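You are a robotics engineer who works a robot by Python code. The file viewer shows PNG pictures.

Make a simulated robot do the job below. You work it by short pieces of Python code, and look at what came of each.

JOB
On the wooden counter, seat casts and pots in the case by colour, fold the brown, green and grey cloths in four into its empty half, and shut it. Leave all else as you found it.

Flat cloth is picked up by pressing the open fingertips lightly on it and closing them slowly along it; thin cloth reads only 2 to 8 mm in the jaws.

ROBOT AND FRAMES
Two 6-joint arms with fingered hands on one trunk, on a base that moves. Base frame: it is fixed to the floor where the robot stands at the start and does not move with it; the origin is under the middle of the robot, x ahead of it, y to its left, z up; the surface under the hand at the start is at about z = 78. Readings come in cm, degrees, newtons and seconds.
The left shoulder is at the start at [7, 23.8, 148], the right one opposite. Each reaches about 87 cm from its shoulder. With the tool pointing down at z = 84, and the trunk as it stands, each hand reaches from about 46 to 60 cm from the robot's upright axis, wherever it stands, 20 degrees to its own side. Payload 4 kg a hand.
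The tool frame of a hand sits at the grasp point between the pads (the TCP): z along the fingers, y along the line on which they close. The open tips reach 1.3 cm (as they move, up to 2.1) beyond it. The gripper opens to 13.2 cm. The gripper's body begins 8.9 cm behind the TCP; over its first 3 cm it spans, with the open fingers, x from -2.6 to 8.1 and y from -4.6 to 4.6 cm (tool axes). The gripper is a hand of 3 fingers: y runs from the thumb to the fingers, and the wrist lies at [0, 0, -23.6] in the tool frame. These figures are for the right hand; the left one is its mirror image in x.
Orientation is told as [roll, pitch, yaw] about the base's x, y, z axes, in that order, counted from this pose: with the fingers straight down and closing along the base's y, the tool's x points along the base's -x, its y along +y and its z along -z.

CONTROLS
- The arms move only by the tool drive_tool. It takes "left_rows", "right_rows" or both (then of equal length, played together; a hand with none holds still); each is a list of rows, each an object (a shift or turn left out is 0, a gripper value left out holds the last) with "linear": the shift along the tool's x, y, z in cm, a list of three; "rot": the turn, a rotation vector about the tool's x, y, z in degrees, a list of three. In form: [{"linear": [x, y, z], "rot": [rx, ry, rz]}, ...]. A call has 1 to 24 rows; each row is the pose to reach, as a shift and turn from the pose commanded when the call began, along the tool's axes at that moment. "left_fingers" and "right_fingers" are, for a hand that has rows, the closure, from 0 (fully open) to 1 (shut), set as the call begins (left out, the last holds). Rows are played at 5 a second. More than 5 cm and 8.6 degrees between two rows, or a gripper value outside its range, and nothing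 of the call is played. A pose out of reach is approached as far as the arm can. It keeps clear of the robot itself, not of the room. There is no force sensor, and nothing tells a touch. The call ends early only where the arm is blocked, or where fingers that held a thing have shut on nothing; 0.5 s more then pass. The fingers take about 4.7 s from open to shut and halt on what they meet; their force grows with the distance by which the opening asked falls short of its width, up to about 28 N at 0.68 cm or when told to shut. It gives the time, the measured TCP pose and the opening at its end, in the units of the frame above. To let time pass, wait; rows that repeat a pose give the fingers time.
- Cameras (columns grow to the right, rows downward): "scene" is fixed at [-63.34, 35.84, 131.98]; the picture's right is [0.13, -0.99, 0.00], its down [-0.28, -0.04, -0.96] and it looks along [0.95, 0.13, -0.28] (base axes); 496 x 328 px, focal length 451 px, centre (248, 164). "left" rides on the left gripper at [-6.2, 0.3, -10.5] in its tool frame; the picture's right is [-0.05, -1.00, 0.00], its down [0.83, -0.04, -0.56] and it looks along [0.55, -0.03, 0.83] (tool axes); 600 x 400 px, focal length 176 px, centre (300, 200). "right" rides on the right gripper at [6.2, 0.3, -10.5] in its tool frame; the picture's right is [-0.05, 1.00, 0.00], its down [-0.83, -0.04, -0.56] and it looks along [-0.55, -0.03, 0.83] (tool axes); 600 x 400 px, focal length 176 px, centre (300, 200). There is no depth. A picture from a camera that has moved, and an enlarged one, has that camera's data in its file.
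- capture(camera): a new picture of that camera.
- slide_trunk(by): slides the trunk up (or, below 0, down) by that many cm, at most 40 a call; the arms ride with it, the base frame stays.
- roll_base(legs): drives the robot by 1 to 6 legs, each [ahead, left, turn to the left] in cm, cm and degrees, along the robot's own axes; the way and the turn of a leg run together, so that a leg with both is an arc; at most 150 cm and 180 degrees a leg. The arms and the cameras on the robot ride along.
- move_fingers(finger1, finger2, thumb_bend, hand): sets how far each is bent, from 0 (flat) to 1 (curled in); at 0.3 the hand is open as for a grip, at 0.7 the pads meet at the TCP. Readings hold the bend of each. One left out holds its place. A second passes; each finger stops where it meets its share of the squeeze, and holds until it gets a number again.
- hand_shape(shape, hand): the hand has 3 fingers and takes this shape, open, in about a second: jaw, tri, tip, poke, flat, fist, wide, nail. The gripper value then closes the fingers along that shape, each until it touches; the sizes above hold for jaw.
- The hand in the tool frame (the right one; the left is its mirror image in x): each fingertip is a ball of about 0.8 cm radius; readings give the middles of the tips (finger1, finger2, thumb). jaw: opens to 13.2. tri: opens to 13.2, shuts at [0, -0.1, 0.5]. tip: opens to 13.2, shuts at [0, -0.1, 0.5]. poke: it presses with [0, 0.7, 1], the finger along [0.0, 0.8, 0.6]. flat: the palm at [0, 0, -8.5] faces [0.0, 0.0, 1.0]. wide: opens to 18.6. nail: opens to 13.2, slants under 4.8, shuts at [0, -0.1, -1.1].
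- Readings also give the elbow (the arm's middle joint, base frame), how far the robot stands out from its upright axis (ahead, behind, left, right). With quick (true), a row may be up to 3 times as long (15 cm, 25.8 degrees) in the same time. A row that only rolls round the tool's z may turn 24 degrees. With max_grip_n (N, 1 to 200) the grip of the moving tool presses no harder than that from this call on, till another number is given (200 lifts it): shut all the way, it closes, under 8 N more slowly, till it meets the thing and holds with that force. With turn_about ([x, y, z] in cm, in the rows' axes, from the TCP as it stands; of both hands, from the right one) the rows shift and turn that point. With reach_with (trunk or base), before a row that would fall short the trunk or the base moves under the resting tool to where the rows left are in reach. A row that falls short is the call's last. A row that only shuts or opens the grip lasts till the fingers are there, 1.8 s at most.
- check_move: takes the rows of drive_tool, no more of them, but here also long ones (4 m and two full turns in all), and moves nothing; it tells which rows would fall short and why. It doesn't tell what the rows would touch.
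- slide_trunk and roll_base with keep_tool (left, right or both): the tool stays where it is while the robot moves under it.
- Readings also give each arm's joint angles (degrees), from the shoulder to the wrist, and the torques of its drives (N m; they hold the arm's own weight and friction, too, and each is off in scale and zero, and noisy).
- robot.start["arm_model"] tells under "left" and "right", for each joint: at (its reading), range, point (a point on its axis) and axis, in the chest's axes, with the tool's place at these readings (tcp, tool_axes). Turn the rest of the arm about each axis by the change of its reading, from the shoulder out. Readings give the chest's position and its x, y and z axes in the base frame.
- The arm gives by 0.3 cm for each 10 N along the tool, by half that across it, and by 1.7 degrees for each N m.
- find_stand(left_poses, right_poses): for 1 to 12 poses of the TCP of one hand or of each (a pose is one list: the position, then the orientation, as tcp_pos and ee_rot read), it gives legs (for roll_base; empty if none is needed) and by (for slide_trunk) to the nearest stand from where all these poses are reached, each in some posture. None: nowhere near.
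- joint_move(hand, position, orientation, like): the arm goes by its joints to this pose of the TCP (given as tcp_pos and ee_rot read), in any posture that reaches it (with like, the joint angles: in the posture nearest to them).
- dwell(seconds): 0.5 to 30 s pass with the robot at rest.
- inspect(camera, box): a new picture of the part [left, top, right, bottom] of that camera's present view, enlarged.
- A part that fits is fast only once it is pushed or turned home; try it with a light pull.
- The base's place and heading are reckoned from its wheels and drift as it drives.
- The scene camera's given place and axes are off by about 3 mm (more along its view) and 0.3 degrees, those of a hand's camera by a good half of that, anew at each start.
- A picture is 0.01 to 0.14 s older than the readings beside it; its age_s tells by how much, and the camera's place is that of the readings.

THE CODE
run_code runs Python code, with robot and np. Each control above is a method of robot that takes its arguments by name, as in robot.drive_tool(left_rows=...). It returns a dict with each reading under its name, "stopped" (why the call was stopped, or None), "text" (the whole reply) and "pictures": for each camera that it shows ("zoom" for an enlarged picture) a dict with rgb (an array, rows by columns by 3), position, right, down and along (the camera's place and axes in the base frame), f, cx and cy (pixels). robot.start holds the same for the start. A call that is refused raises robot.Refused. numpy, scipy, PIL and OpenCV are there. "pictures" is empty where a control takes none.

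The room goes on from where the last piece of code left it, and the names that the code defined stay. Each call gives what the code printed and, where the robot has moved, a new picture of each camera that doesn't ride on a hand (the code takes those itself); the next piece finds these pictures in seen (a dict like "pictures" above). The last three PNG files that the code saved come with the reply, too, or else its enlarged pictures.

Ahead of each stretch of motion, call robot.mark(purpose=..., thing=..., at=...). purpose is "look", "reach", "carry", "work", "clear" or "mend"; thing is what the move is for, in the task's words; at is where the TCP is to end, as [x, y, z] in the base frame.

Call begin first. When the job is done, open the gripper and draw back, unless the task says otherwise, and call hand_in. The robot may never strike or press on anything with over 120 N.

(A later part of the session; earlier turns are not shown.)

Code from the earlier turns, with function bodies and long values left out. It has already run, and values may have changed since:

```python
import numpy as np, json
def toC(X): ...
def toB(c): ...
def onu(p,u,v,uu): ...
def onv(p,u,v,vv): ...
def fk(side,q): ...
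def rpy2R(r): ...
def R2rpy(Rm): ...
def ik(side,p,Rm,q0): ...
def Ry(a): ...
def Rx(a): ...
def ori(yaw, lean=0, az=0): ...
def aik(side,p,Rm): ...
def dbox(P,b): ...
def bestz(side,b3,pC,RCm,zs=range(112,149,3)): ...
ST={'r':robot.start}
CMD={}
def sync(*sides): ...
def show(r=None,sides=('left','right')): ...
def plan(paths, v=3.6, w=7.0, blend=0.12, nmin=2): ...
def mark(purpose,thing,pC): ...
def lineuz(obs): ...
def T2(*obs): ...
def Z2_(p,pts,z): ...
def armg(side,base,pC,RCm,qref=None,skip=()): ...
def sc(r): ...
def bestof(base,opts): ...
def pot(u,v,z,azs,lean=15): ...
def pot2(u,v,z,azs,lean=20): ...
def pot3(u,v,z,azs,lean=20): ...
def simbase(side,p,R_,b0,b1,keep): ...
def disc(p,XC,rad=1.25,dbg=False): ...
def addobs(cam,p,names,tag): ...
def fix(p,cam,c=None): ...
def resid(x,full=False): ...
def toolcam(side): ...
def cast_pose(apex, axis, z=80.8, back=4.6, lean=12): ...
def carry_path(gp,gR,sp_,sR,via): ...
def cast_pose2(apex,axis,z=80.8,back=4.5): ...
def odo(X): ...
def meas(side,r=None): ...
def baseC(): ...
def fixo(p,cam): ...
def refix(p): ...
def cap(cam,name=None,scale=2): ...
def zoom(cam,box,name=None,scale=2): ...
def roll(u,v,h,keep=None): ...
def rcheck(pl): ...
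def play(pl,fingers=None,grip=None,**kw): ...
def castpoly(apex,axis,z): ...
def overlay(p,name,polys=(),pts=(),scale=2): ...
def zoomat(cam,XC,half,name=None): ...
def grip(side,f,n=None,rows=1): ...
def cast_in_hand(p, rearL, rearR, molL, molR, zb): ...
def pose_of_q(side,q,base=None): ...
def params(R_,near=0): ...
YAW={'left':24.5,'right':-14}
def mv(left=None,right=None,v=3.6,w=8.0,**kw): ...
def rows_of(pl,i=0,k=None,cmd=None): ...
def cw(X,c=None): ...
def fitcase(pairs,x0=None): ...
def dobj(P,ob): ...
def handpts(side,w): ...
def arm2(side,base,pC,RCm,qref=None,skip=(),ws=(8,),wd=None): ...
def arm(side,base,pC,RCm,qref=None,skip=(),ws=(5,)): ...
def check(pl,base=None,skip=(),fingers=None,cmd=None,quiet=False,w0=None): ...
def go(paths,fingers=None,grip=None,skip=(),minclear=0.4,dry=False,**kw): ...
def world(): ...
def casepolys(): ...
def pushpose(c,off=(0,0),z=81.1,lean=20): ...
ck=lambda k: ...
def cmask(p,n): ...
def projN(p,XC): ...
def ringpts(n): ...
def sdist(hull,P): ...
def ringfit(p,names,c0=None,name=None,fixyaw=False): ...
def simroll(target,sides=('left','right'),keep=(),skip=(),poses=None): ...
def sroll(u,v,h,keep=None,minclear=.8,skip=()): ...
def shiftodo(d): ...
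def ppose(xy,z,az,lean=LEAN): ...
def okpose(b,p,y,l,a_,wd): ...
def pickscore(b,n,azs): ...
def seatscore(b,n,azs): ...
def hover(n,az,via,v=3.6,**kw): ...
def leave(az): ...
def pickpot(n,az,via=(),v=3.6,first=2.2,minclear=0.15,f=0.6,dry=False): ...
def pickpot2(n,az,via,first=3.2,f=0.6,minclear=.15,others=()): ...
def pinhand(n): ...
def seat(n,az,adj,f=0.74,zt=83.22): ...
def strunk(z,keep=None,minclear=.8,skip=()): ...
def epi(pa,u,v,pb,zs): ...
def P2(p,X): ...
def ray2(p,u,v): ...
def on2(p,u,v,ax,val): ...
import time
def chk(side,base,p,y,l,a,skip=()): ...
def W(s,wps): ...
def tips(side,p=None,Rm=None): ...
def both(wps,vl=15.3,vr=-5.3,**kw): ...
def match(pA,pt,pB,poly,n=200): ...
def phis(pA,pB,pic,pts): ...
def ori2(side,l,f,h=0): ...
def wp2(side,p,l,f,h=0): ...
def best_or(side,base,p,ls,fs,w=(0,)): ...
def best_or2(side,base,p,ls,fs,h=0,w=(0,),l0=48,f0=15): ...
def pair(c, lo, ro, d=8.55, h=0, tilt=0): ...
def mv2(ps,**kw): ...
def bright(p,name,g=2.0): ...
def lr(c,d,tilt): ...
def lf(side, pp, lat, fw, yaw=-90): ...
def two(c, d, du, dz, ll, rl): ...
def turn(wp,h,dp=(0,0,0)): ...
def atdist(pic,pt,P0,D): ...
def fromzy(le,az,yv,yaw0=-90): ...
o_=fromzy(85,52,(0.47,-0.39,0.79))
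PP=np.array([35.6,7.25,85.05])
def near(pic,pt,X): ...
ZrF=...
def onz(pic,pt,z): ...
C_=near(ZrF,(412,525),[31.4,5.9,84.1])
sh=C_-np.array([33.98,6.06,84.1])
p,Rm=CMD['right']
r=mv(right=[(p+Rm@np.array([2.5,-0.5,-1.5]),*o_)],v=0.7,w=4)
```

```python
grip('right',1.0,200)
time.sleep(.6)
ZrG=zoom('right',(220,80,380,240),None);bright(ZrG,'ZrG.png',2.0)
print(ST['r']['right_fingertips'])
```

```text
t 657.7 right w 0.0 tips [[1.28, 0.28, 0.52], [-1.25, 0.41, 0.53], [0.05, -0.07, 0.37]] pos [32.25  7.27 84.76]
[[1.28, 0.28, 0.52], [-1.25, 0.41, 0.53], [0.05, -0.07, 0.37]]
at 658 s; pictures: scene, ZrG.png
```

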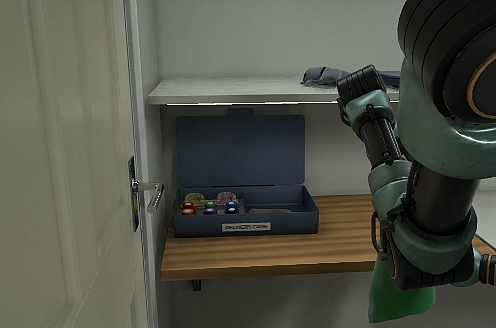

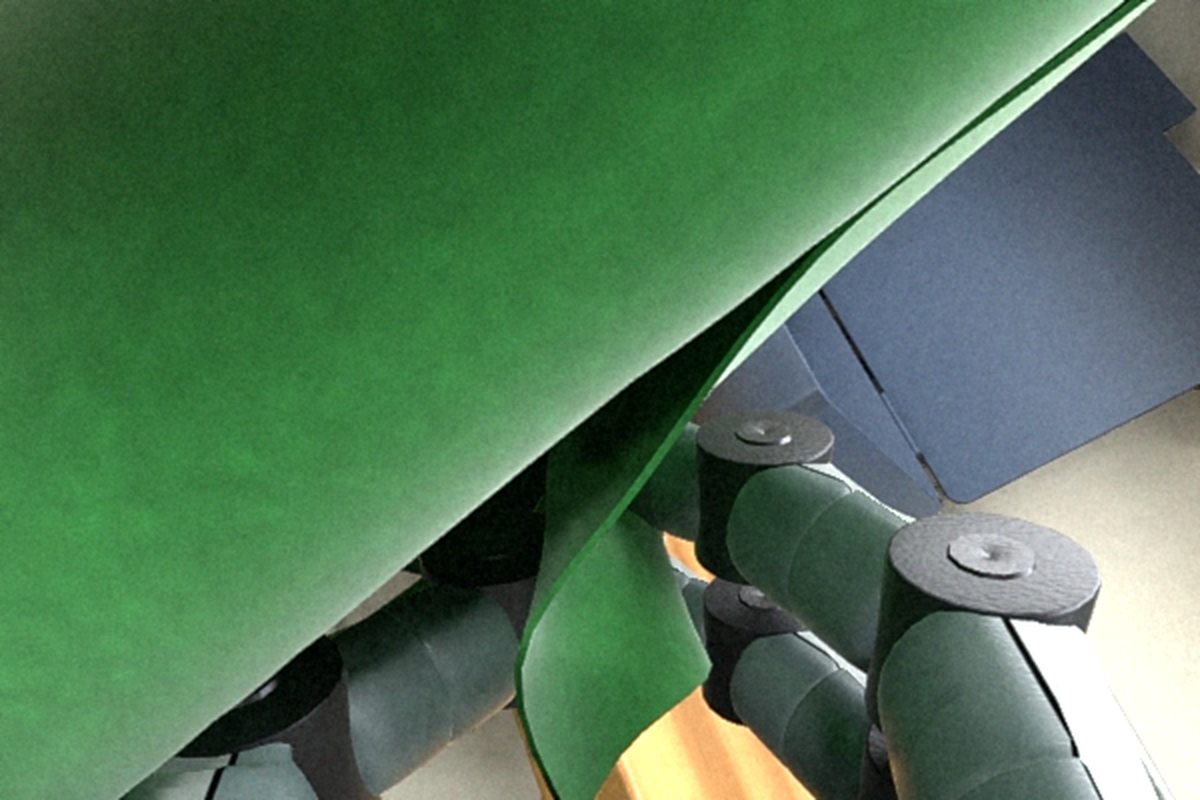

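```python
R69=cap('right','R69.png')
p,Rm=meas('right');pl_,Rl_=meas('left');print(np.linalg.norm(p+0.5*Rm[:,2]-pl_-0.55*Rl_[:,2]))
print(YAW)
```

```text
17.574011808667155
{'left': np.float64(16.0), 'right': np.float64(-75.8560898543202)}
at 658 s; pictures: R69.png
```

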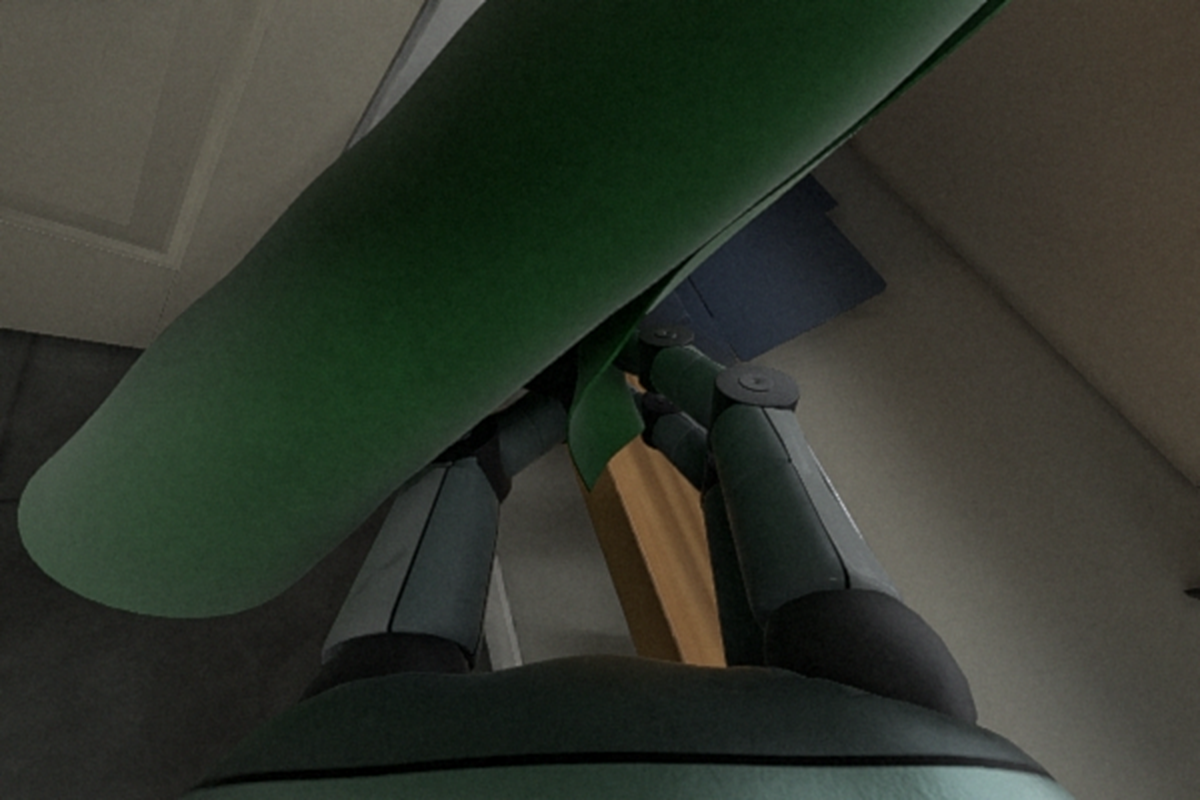

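```python
def pw(pp,y,l,a): return (np.array(pp,float)-0.55*ori(y,l,a)[:,2],y,l,a)
Lw=[pw((29.5,12,99),-15,34,-68),pw((31.5,13.5,95.5),-52,36,-62),pw((33,14,91),-90,39,-55)]
Rw=[pw((32.8,3,84.3),-80,74,55),pw((33.3,-1.5,86.5),-85,57,55),pw((33.2,-3.8,89.3),-90,39,55)]
mark('work','green cloth',Rw[-1][0])
r=mv(left=Lw,right=Rw,v=2.0,w=7)
if r:
    time.sleep(1.5)
    S70=cap('scene','S70.png');R70=cap('right','R70.png');L70=cap('left','L70.png')
    print(ST['r']['left_fingertips'],ST['r']['right_fingertips'])
```

```text
left 17 rows; [] margin (0.5, 1, array([  29.,  -12.,    0.,   99.,   22., -112.,  119.])) dq 8 end [ 21.  -4.   0.  87.  28. -85.   4.]
right 17 rows; [] margin (1.8, 1, array([ 14.,  -8.,   0.,  55.,  93., -48., -74.])) dq 8 end [ 21.  -4.   0.  85.  27. -82.   3.]
t 662.1 stopped None base [-27.8   5.1   0.1 131. ]
  left [32.83 14.29 91.38] z [ 0.36 -0.51 -0.78] y [0.93 0.11 0.36] w 0.0 q [21.2, -3.9, 0.0, 88.1, 27.0, -84.9, 4.2] err [ 0.03  0.   -0.05]
  right [33.01 -4.07 89.75] z [ 0.36  0.52 -0.78] y [ 0.93 -0.1   0.36] w 0.0 q [21.0, -3.6, 0.0, 85.3, 27.8, -82.5, 2.8] err [0.01 0.01 0.02]
[[-1.15, 0.61, 0.67], [1.16, 0.16, 0.48], [-0.03, 0.04, 0.34]] [[1.21, 0.43, 0.46], [-1.19, 0.24, 0.44], [0.01, -0.04, 0.36]]
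at 665 s; pictures: scene, S70.png, R70.png, L70.png
```

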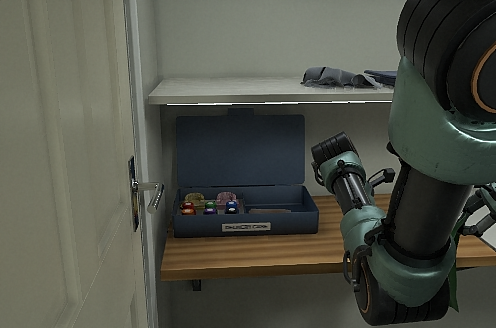

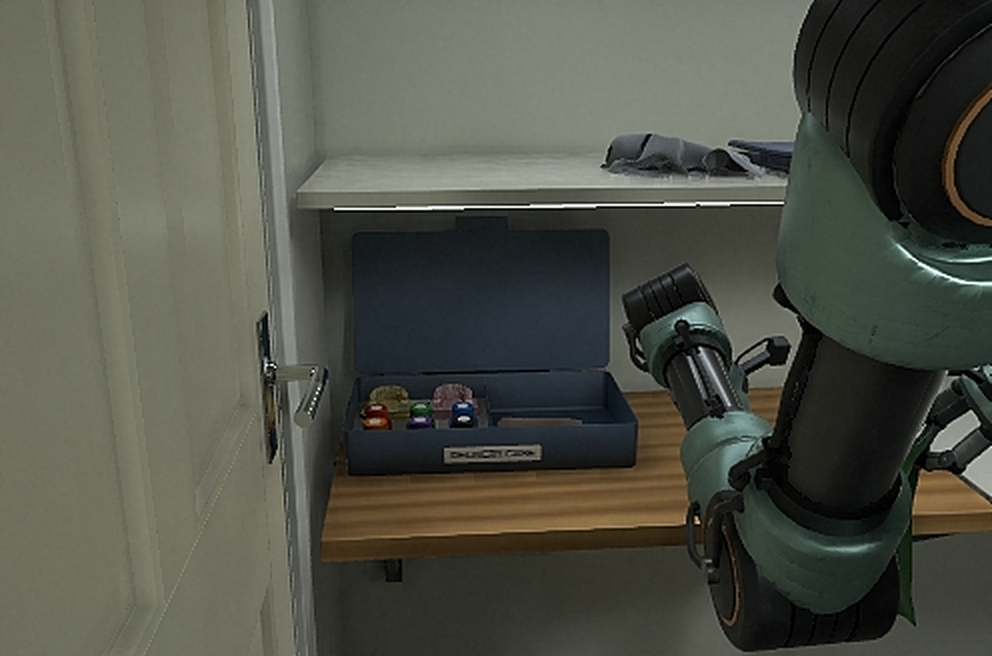

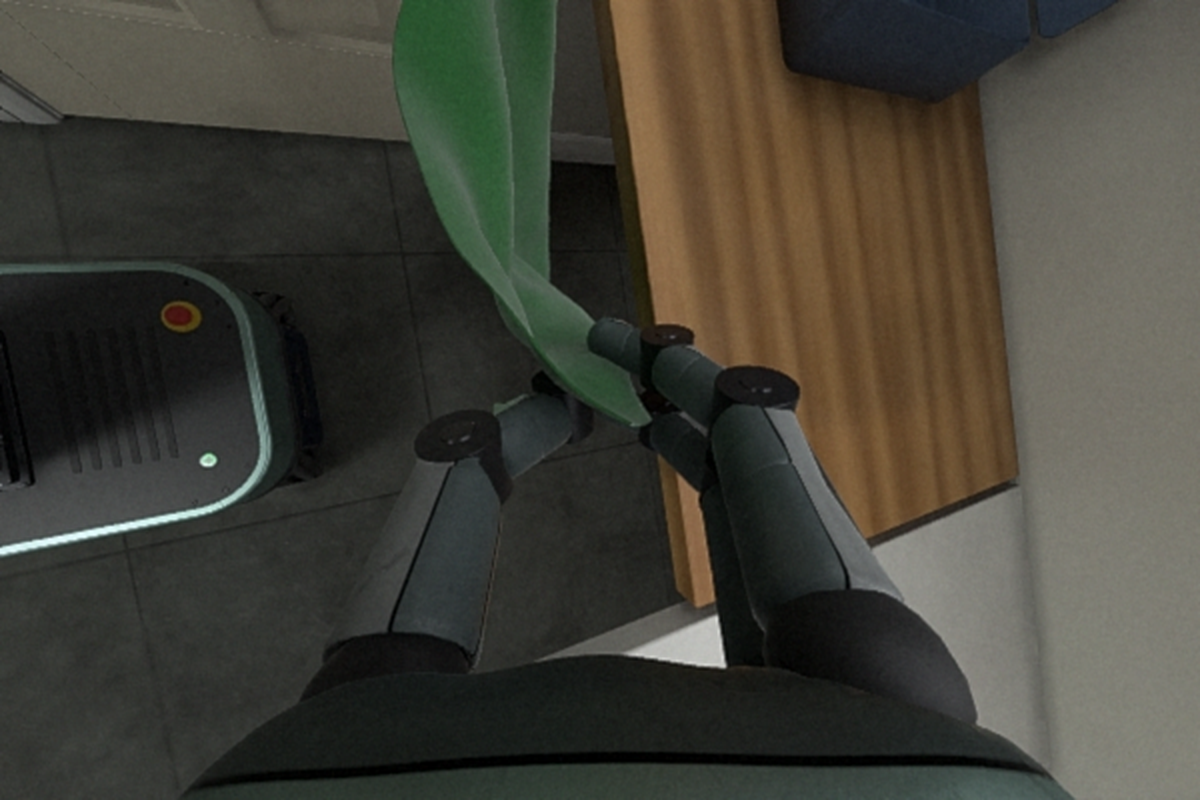

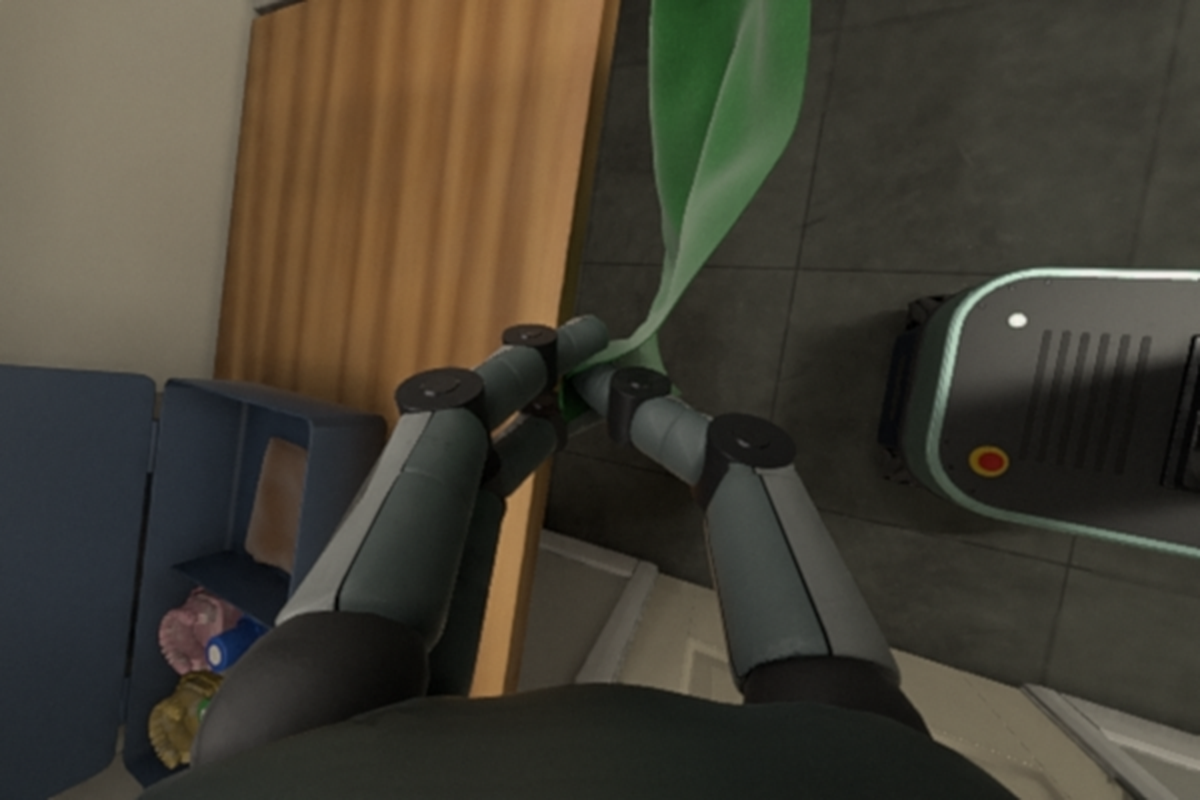

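```python
ps=[two((33.2,5.1,93.6),19.0,0.6,1.3,(34,25),(34,25))]
mark('work','green cloth',(49.5,-4.7,85))
r=mv2(ps,v=1.5,w=5)
if r:
    strunk(122.7)
    time.sleep(.5)
    S71=cap('scene','S71.png');R71=cap('right','R71.png');L71=cap('left','L71.png')
```

```text
left 4 rows; [] margin (13.4, 1, array([ 22.,  -3.,   0.,  88.,  28., -85.,   4.])) dq 2 end [ 24.  -2.   0.  90.  29. -89.   6.]
right 4 rows; [] margin (12.5, 1, array([ 21.,  -4.,   0.,  85.,  28., -83.,   3.])) dq 2 end [ 22.  -3.   0.  90.  28. -87.   6.]
t 665.8 stopped None base [-27.8   5.    0.1 131. ]
  left [33.38 14.83 94.66] z [ 0.36 -0.52 -0.77] y [0.93 0.1  0.36] w 0.0 q [23.9, -2.8, 0.0, 90.1, 28.7, -89.2, 6.5] err [ 0.08 -0.03 -0.02]
  right [32.76 -4.68 93.4 ] z [ 0.36  0.52 -0.78] y [ 0.93 -0.1   0.36] w 0.0 q [22.1, -2.9, 0.0, 90.5, 28.3, -88.1, 5.8] err [ 0.05 -0.02  0.02]
base move left [('counter', 9.71, 'f0', np.float64(1.0)), ('shelf', 18.25, 'palm', np.float64(0.0)), ('led', 18.6, 'palm', np.float64(0.0))] margin 16.2 end [33.3  14.86 86.36]
base move right [('counter', 9.26, 'f0', np.float64(1.0)), ('table', 16.37, 'palm', np.float64(1.0)), ('shelf', 19.5, 'palm', np.float64(0.0))] margin 14.4 end [32.7  -4.66 85.06]
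t 667.7 stopped None base [-27.8   5.    0.1 122.7]
  left [33.3  14.83 86.45] z [ 0.36 -0.52 -0.77] y [0.93 0.1  0.36] w 0.0 q [23.9, -2.8, 0.0, 90.3, 28.7, -89.3, 6.6] err [0. 0. 0.]
  right [32.71 -4.68 85.18] z [ 0.36  0.52 -0.78] y [ 0.93 -0.1   0.36] w 0.0 q [22.1, -2.8, 0.0, 90.6, 28.5, -88.1, 5.9] err [0. 0. 0.]
at 668 s; pictures: scene, S71.png, R71.png, L71.png
```

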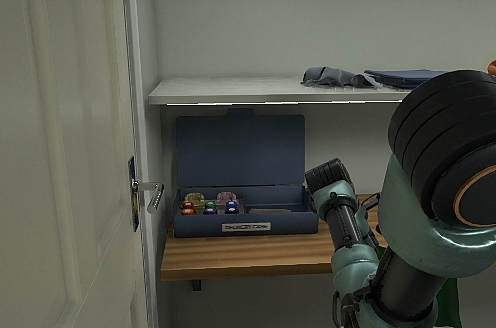

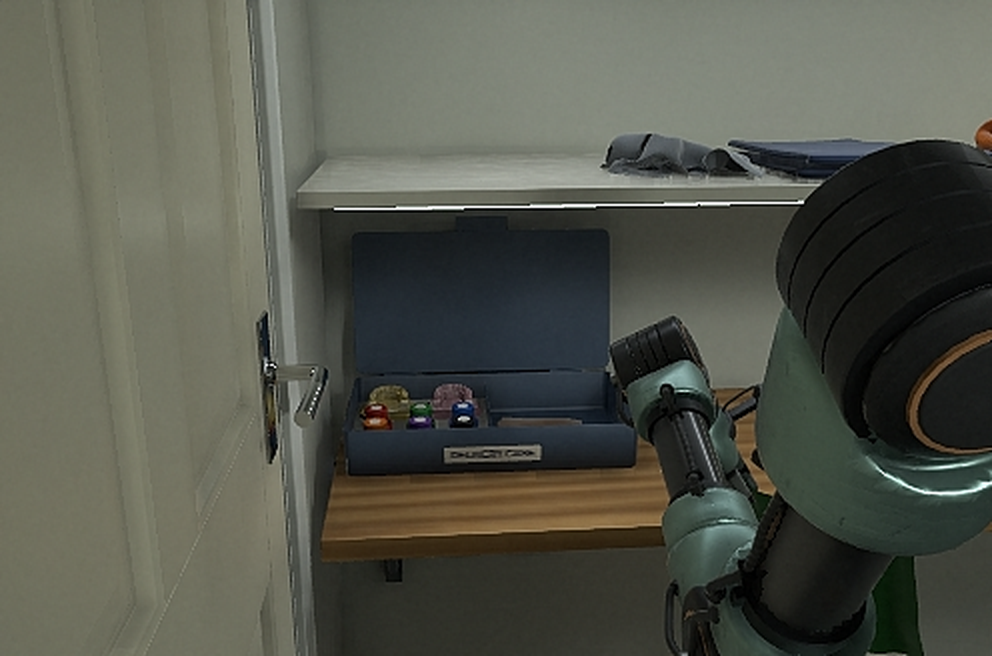

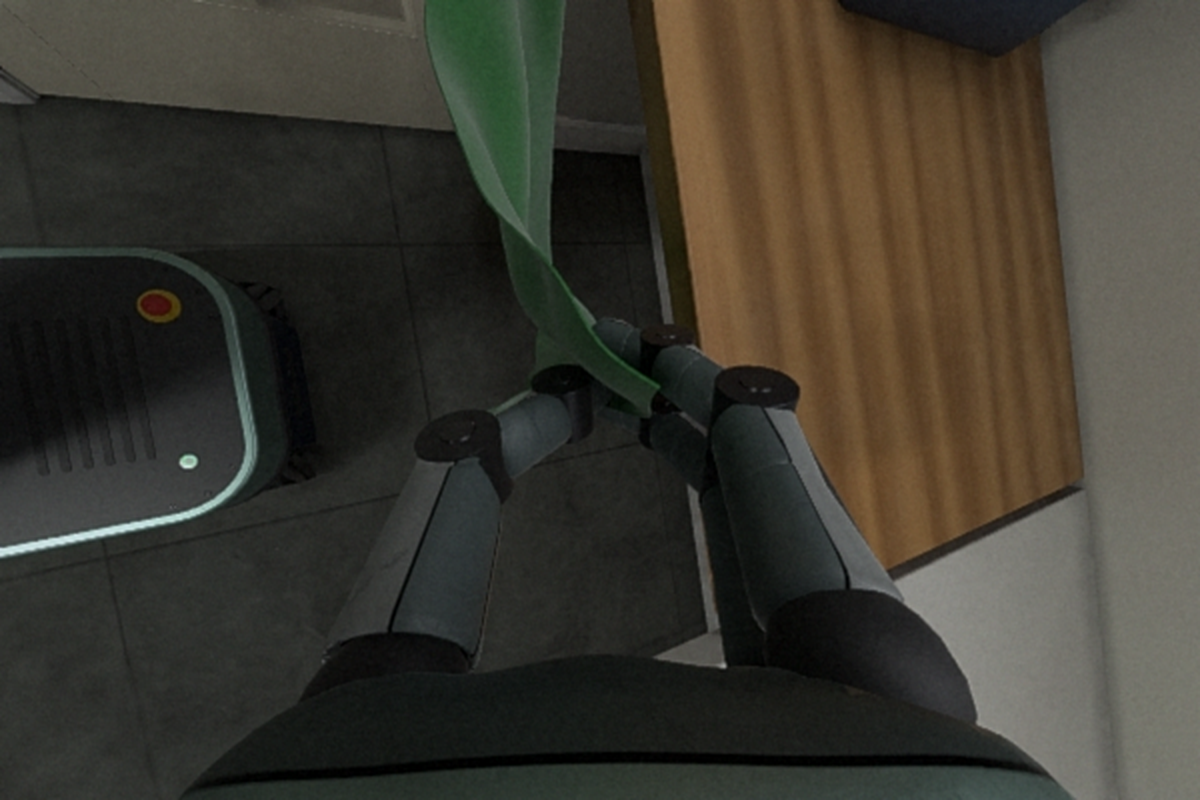

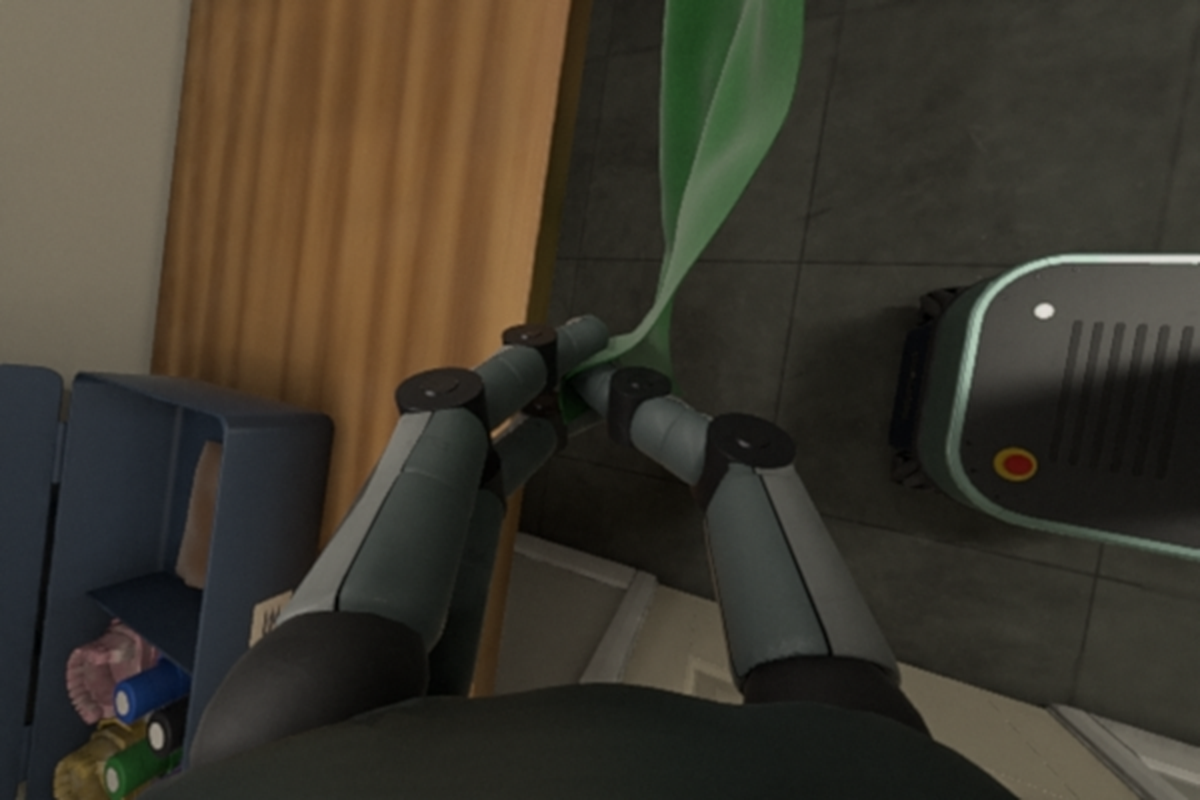

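```python
r=sroll(-11,5,0)
time.sleep(.5)
S72=cap('scene','S72.png');R72=cap('right','R72.png');L72=cap('left','L72.png')
```

```text
base move left [('cright', 6.68, 'f1', np.float64(1.0)), ('cfront', 6.77, 'f1', np.float64(1.0)), ('counter', 6.94, 'f0', np.float64(0.42))] margin 16.3 end [50.14 14.73 86.45]
base move right [('counter', 5.67, 'f0', np.float64(0.5)), ('shelf', 9.83, 'wrist', np.float64(1.0)), ('led', 9.86, 'wrist', np.float64(1.0))] margin 14.4 end [49.53 -4.78 85.18]
t 670.2 stopped None base [-11.2   5.   -0.  122.7]
  left [49.97 14.67 86.38] z [ 0.36 -0.52 -0.77] y [0.93 0.1  0.36] w 0.0 q [23.9, -2.7, 0.0, 90.2, 28.8, -89.3, 6.5] err [0. 0. 0.]
  right [49.33 -4.82 85.1 ] z [ 0.36  0.52 -0.78] y [ 0.93 -0.11  0.36] w 0.0 q [22.1, -2.8, 0.0, 90.5, 28.5, -88.0, 5.8] err [0. 0. 0.]
at 672 s; pictures: scene, S72.png, R72.png, L72.png
```

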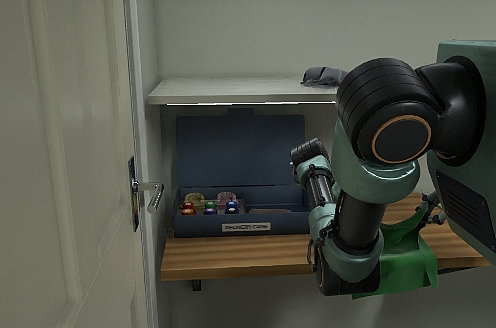

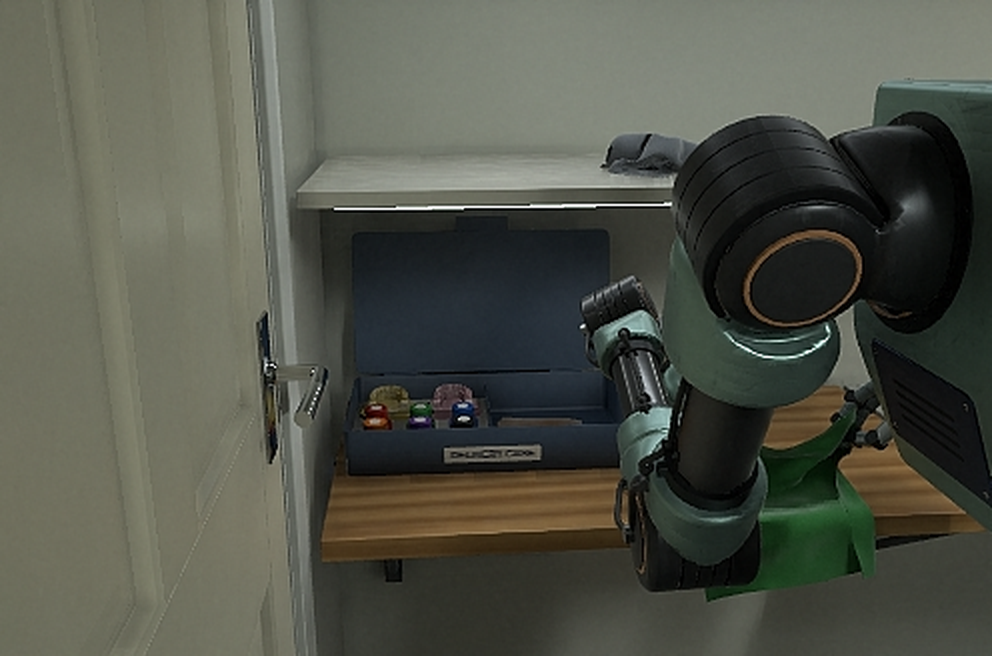

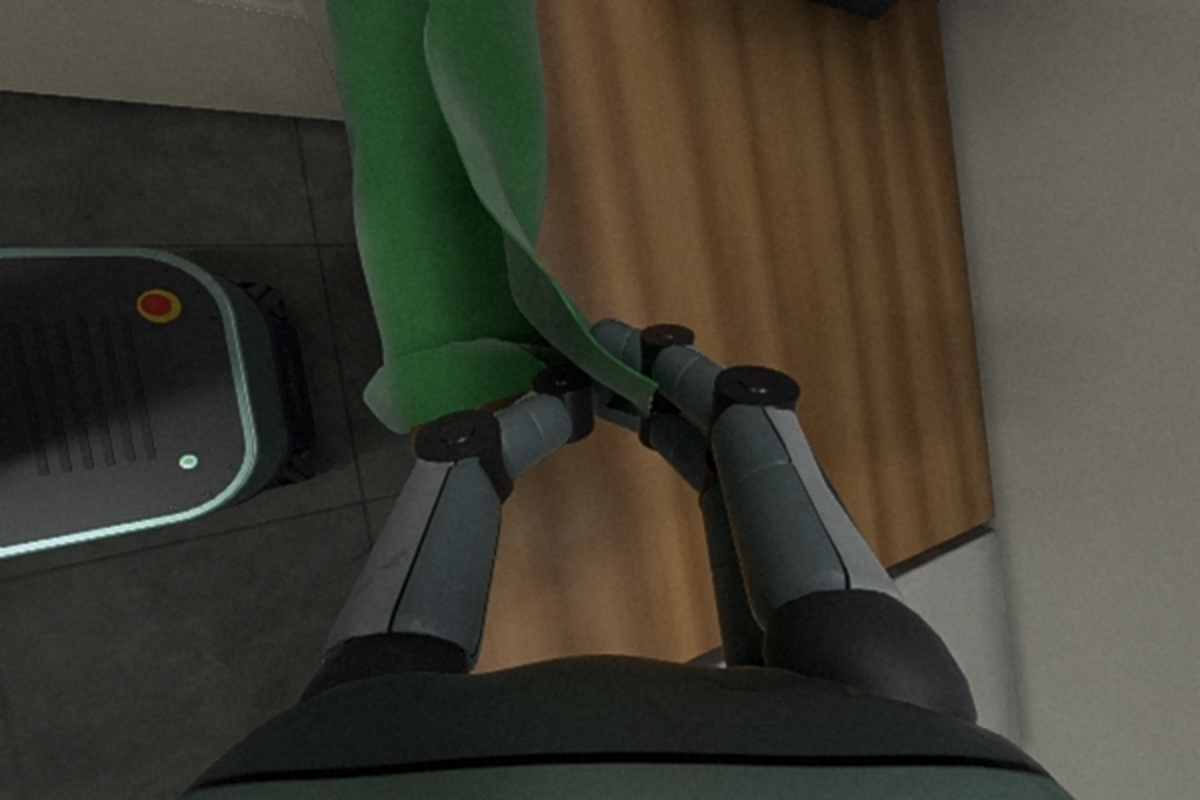

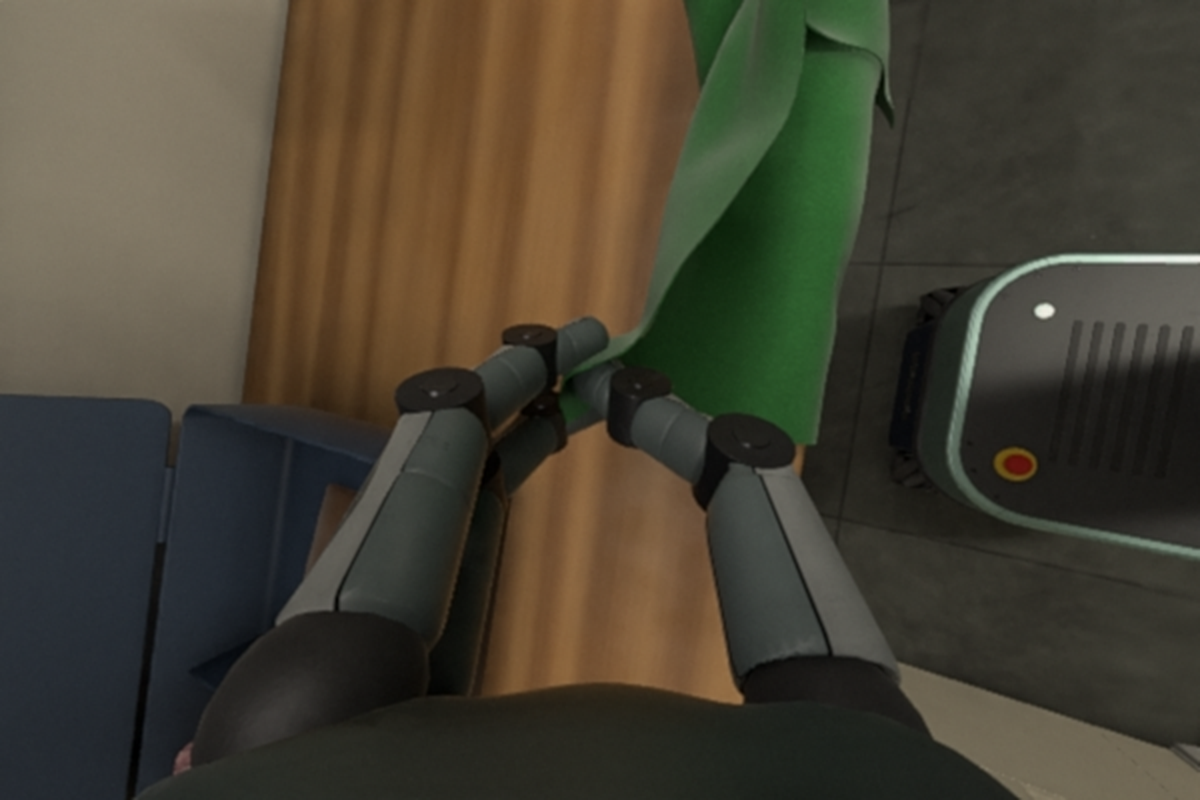

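```python
Zs2=zoom('scene',(375,195,455,305),None);bright(Zs2,'Zs2.png',2.0)
Zr2=zoom('right',(170,110,340,230),None);bright(Zr2,'Zr2.png',1.8)
Zl2=zoom('left',(330,0,470,90),None);bright(Zl2,'Zl2.png',1.6)
```

```text
at 672 s; pictures: Zs2.png, Zr2.png, Zl2.png
```

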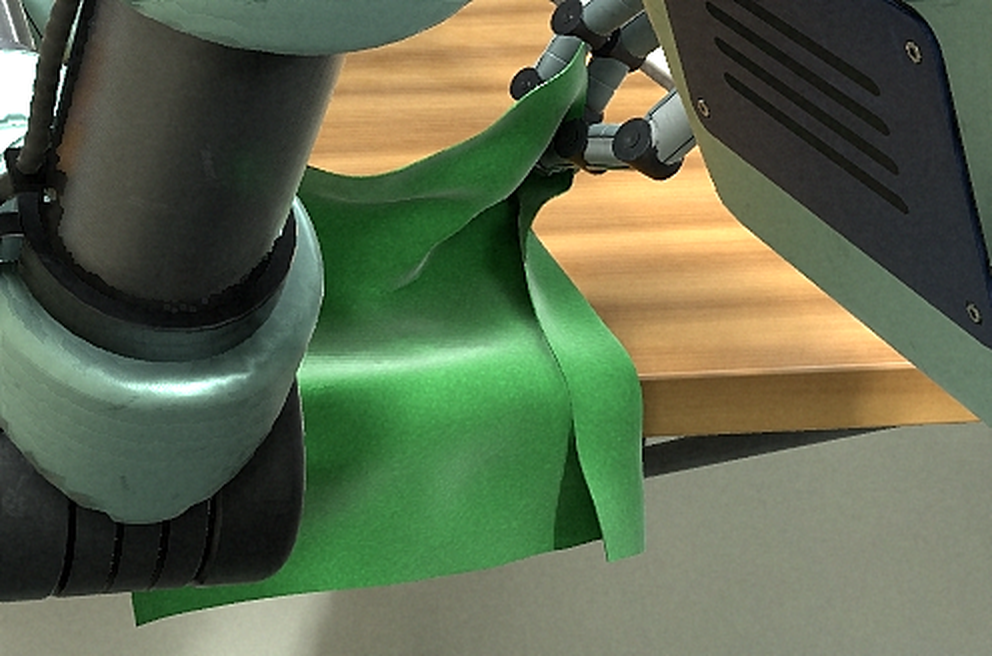

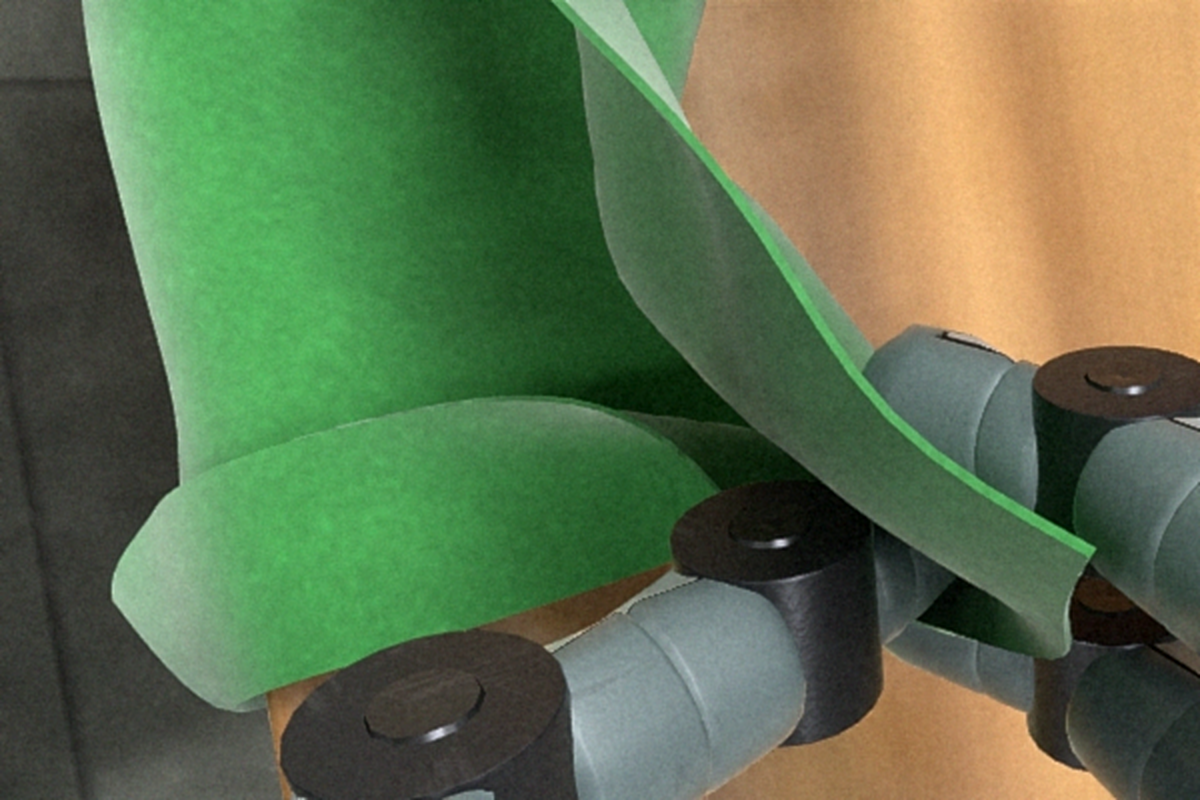

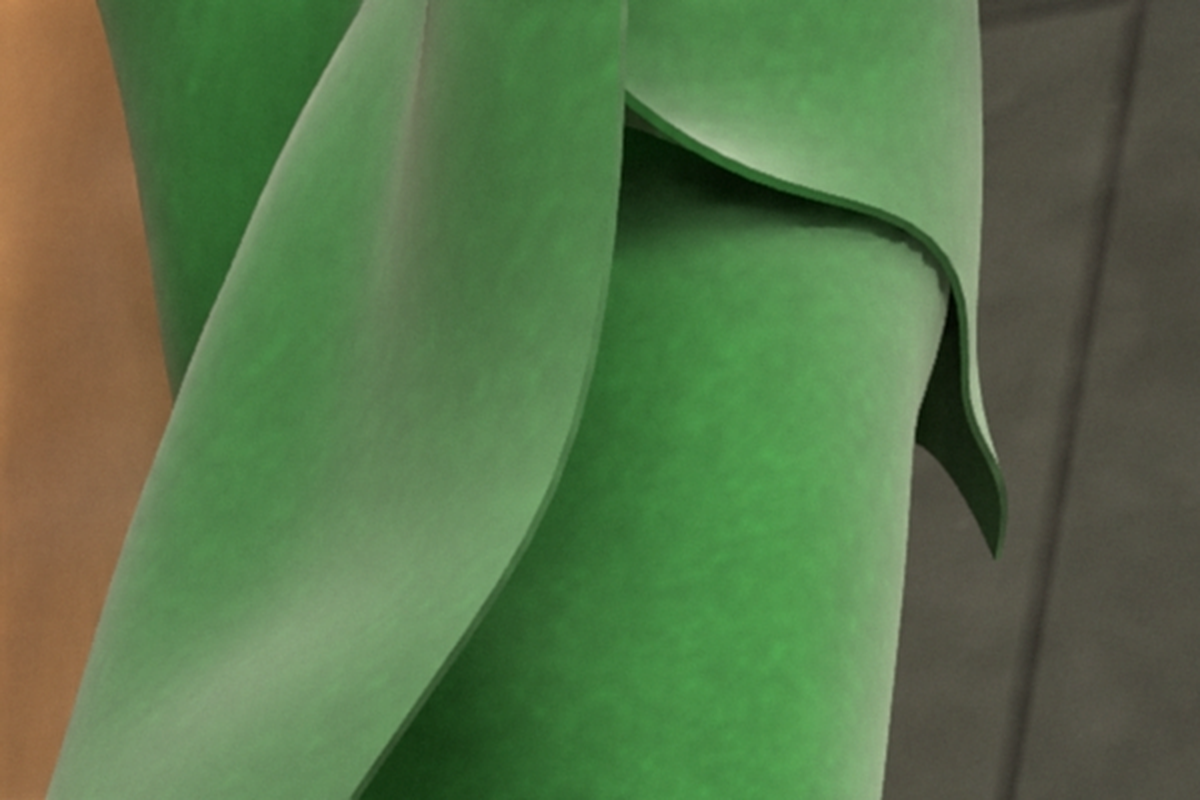

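```python
def two2(c,d,du,dz,ll,rl):
    dv=np.sqrt(d*d-du*du-dz*dz);e=np.array([du,dv,dz])/2
    o=[]
    for s,pp,(l,f) in (('left',np.array(c)+e,ll),('right',np.array(c)-e,rl)):
        R_=ori2(s,l,f,0);o.append(wp2(s,pp-0.5*R_[:,2],l,f,0))
    return o
ps=[two2((46,5,88),19.3,0.4,1.6,(33,24),(47,22)),two2((41,5,90),19.6,0.2,1.9,(33,23),(60,20)),two2((37.5,5,90),19.7,0,2.0,(33,23),(66,20))]
print(ps[-1])
mark('mend','green cloth',ps[-1][1][0])
r=mv2(ps,v=2.2,w=6)
if r:
    time.sleep(1.2)
    Zs2=zoom('scene',(385,200,475,328),None);bright(Zs2,'Zs2.png',1.8);R73=cap('right','R73.png');L73=cap('left','L73.png')
```

```text
[(array([37.34, 15.07, 91.39]), np.float64(-96.8975542362025), np.float64(39.46614203393292), np.float64(-58.96580588939179)), (array([37.43, -5.26, 89.19]), np.float64(-76.9352444015116), np.float64(67.52951734473605), np.float64(81.34167551910899))]
left 8 rows; [] margin (10.2, 8, array([   9.,   -2.,    0.,  121.,   32., -105.,    9.])) dq 6 end [   9.   -2.    0.  121.   32. -105.    9.]
right 8 rows; [] margin (16.2, 1, array([ 22.,  -2.,   0.,  90.,  31., -88.,   5.])) dq 10 end [  8.  15.   0.  98.  81. -86.  -3.]
t 673.8 stopped None base [-11.2   4.9  -0.  122.7]
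  left [37.32 15.03 91.43] z [ 0.33 -0.54 -0.77] y [ 0.92 -0.    0.39] w 0.0 q [8.9, -2.4, 0.0, 121.7, 31.9, -105.1, 8.5] err [-0.02 -0.04  0.04]
  right [37.42 -5.29 89.15] z [ 0.14  0.91 -0.38] y [ 0.94 -0.    0.34] w 0.0 q [7.9, 15.2, 0.0, 98.1, 81.2, -86.0, -3.1] err [-0.01 -0.03 -0.04]
at 676 s; pictures: scene, Zs2.png, R73.png, L73.png
```

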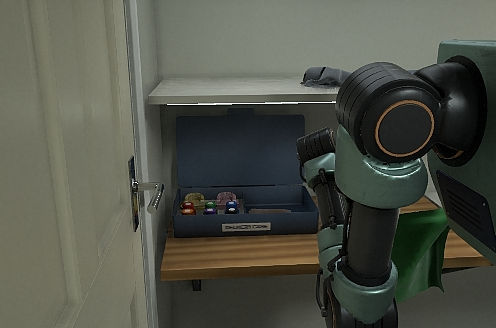

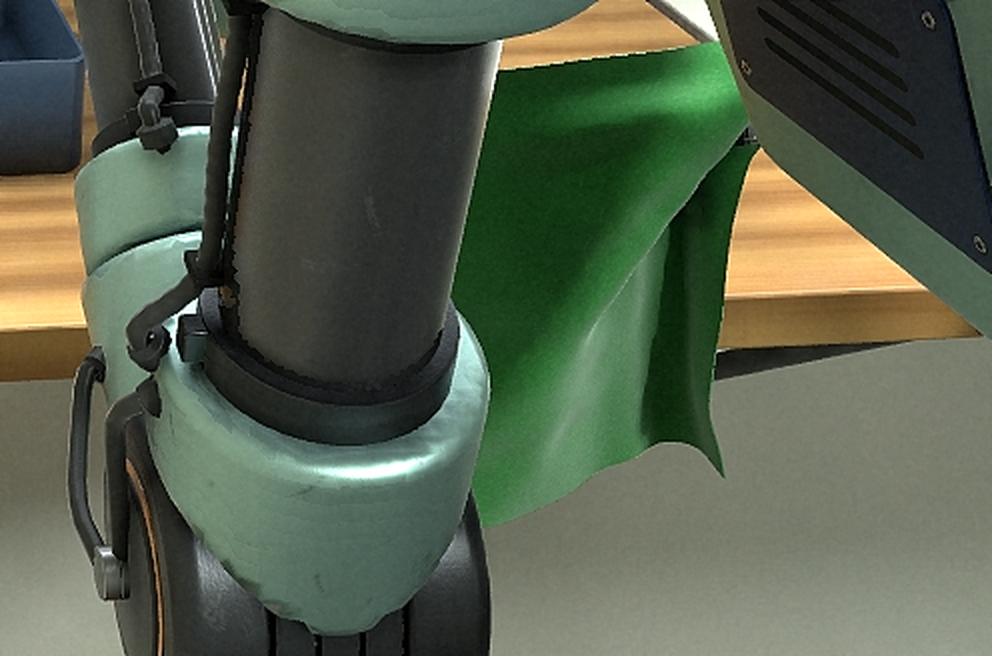

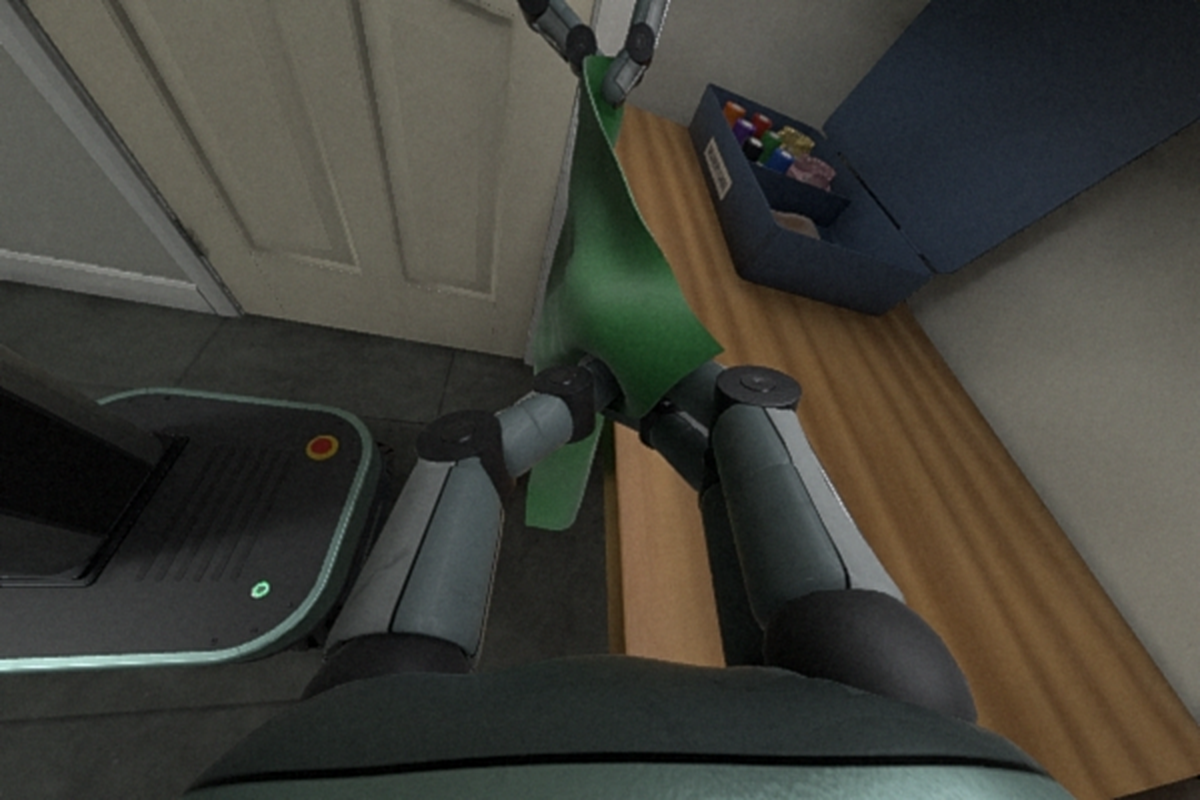

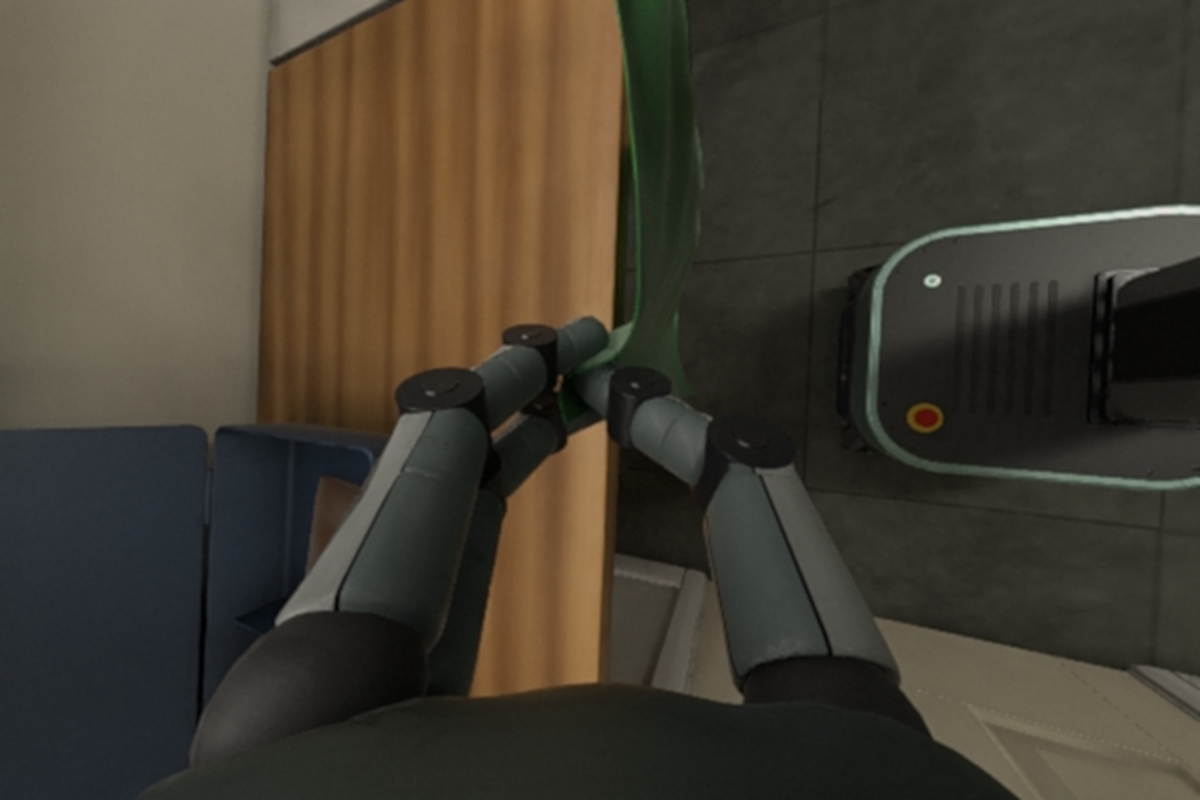

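```python
p,Rm=meas('right');PR=p+0.5*Rm[:,2];pl_,Rl_=meas('left');PL=pl_+0.5*Rl_[:,2];print(PL,PR)
X,e=T2((Zs2,724,477),(R73,527,524));print('BR corner',X,e,np.linalg.norm(X-PR))
print('valley',T2((Zs2,680,442),(R73,572,526)))
for z in (92,93,94): print('TR corner',on2(R73,722,350,2,z))
for pt in [(500,70),(715,42),(485,527)]: print(pt,on2(Zs2,*pt,0,38.5),on2(Zs2,*pt,0,36))
Zr2=zoom('right',(240,10,380,280),None);bright(Zr2,'Zr2.png',1.8)
```

```text
[37.48 14.76 91.04] [37.5  -4.83 88.96]
BR corner [37.47 -5.87 70.84] [0.11, 0.11] 18.149826669855642
valley (array([41.11, -5.68, 70.42]), [0.0, 0.0])
TR corner [40.48 -5.49 92.  ]
TR corner [39.56 -6.52 93.  ]
TR corner [38.64 -7.56 94.  ]
(500, 70) [38.5   6.47 91.55] [36.    7.61 92.64]
(715, 42) [38.5  -3.38 92.54] [36.   -1.97 93.61]
(485, 527) [38.5   4.97 68.  ] [36.    6.15 69.73]
at 676 s; pictures: Zr2.png
```

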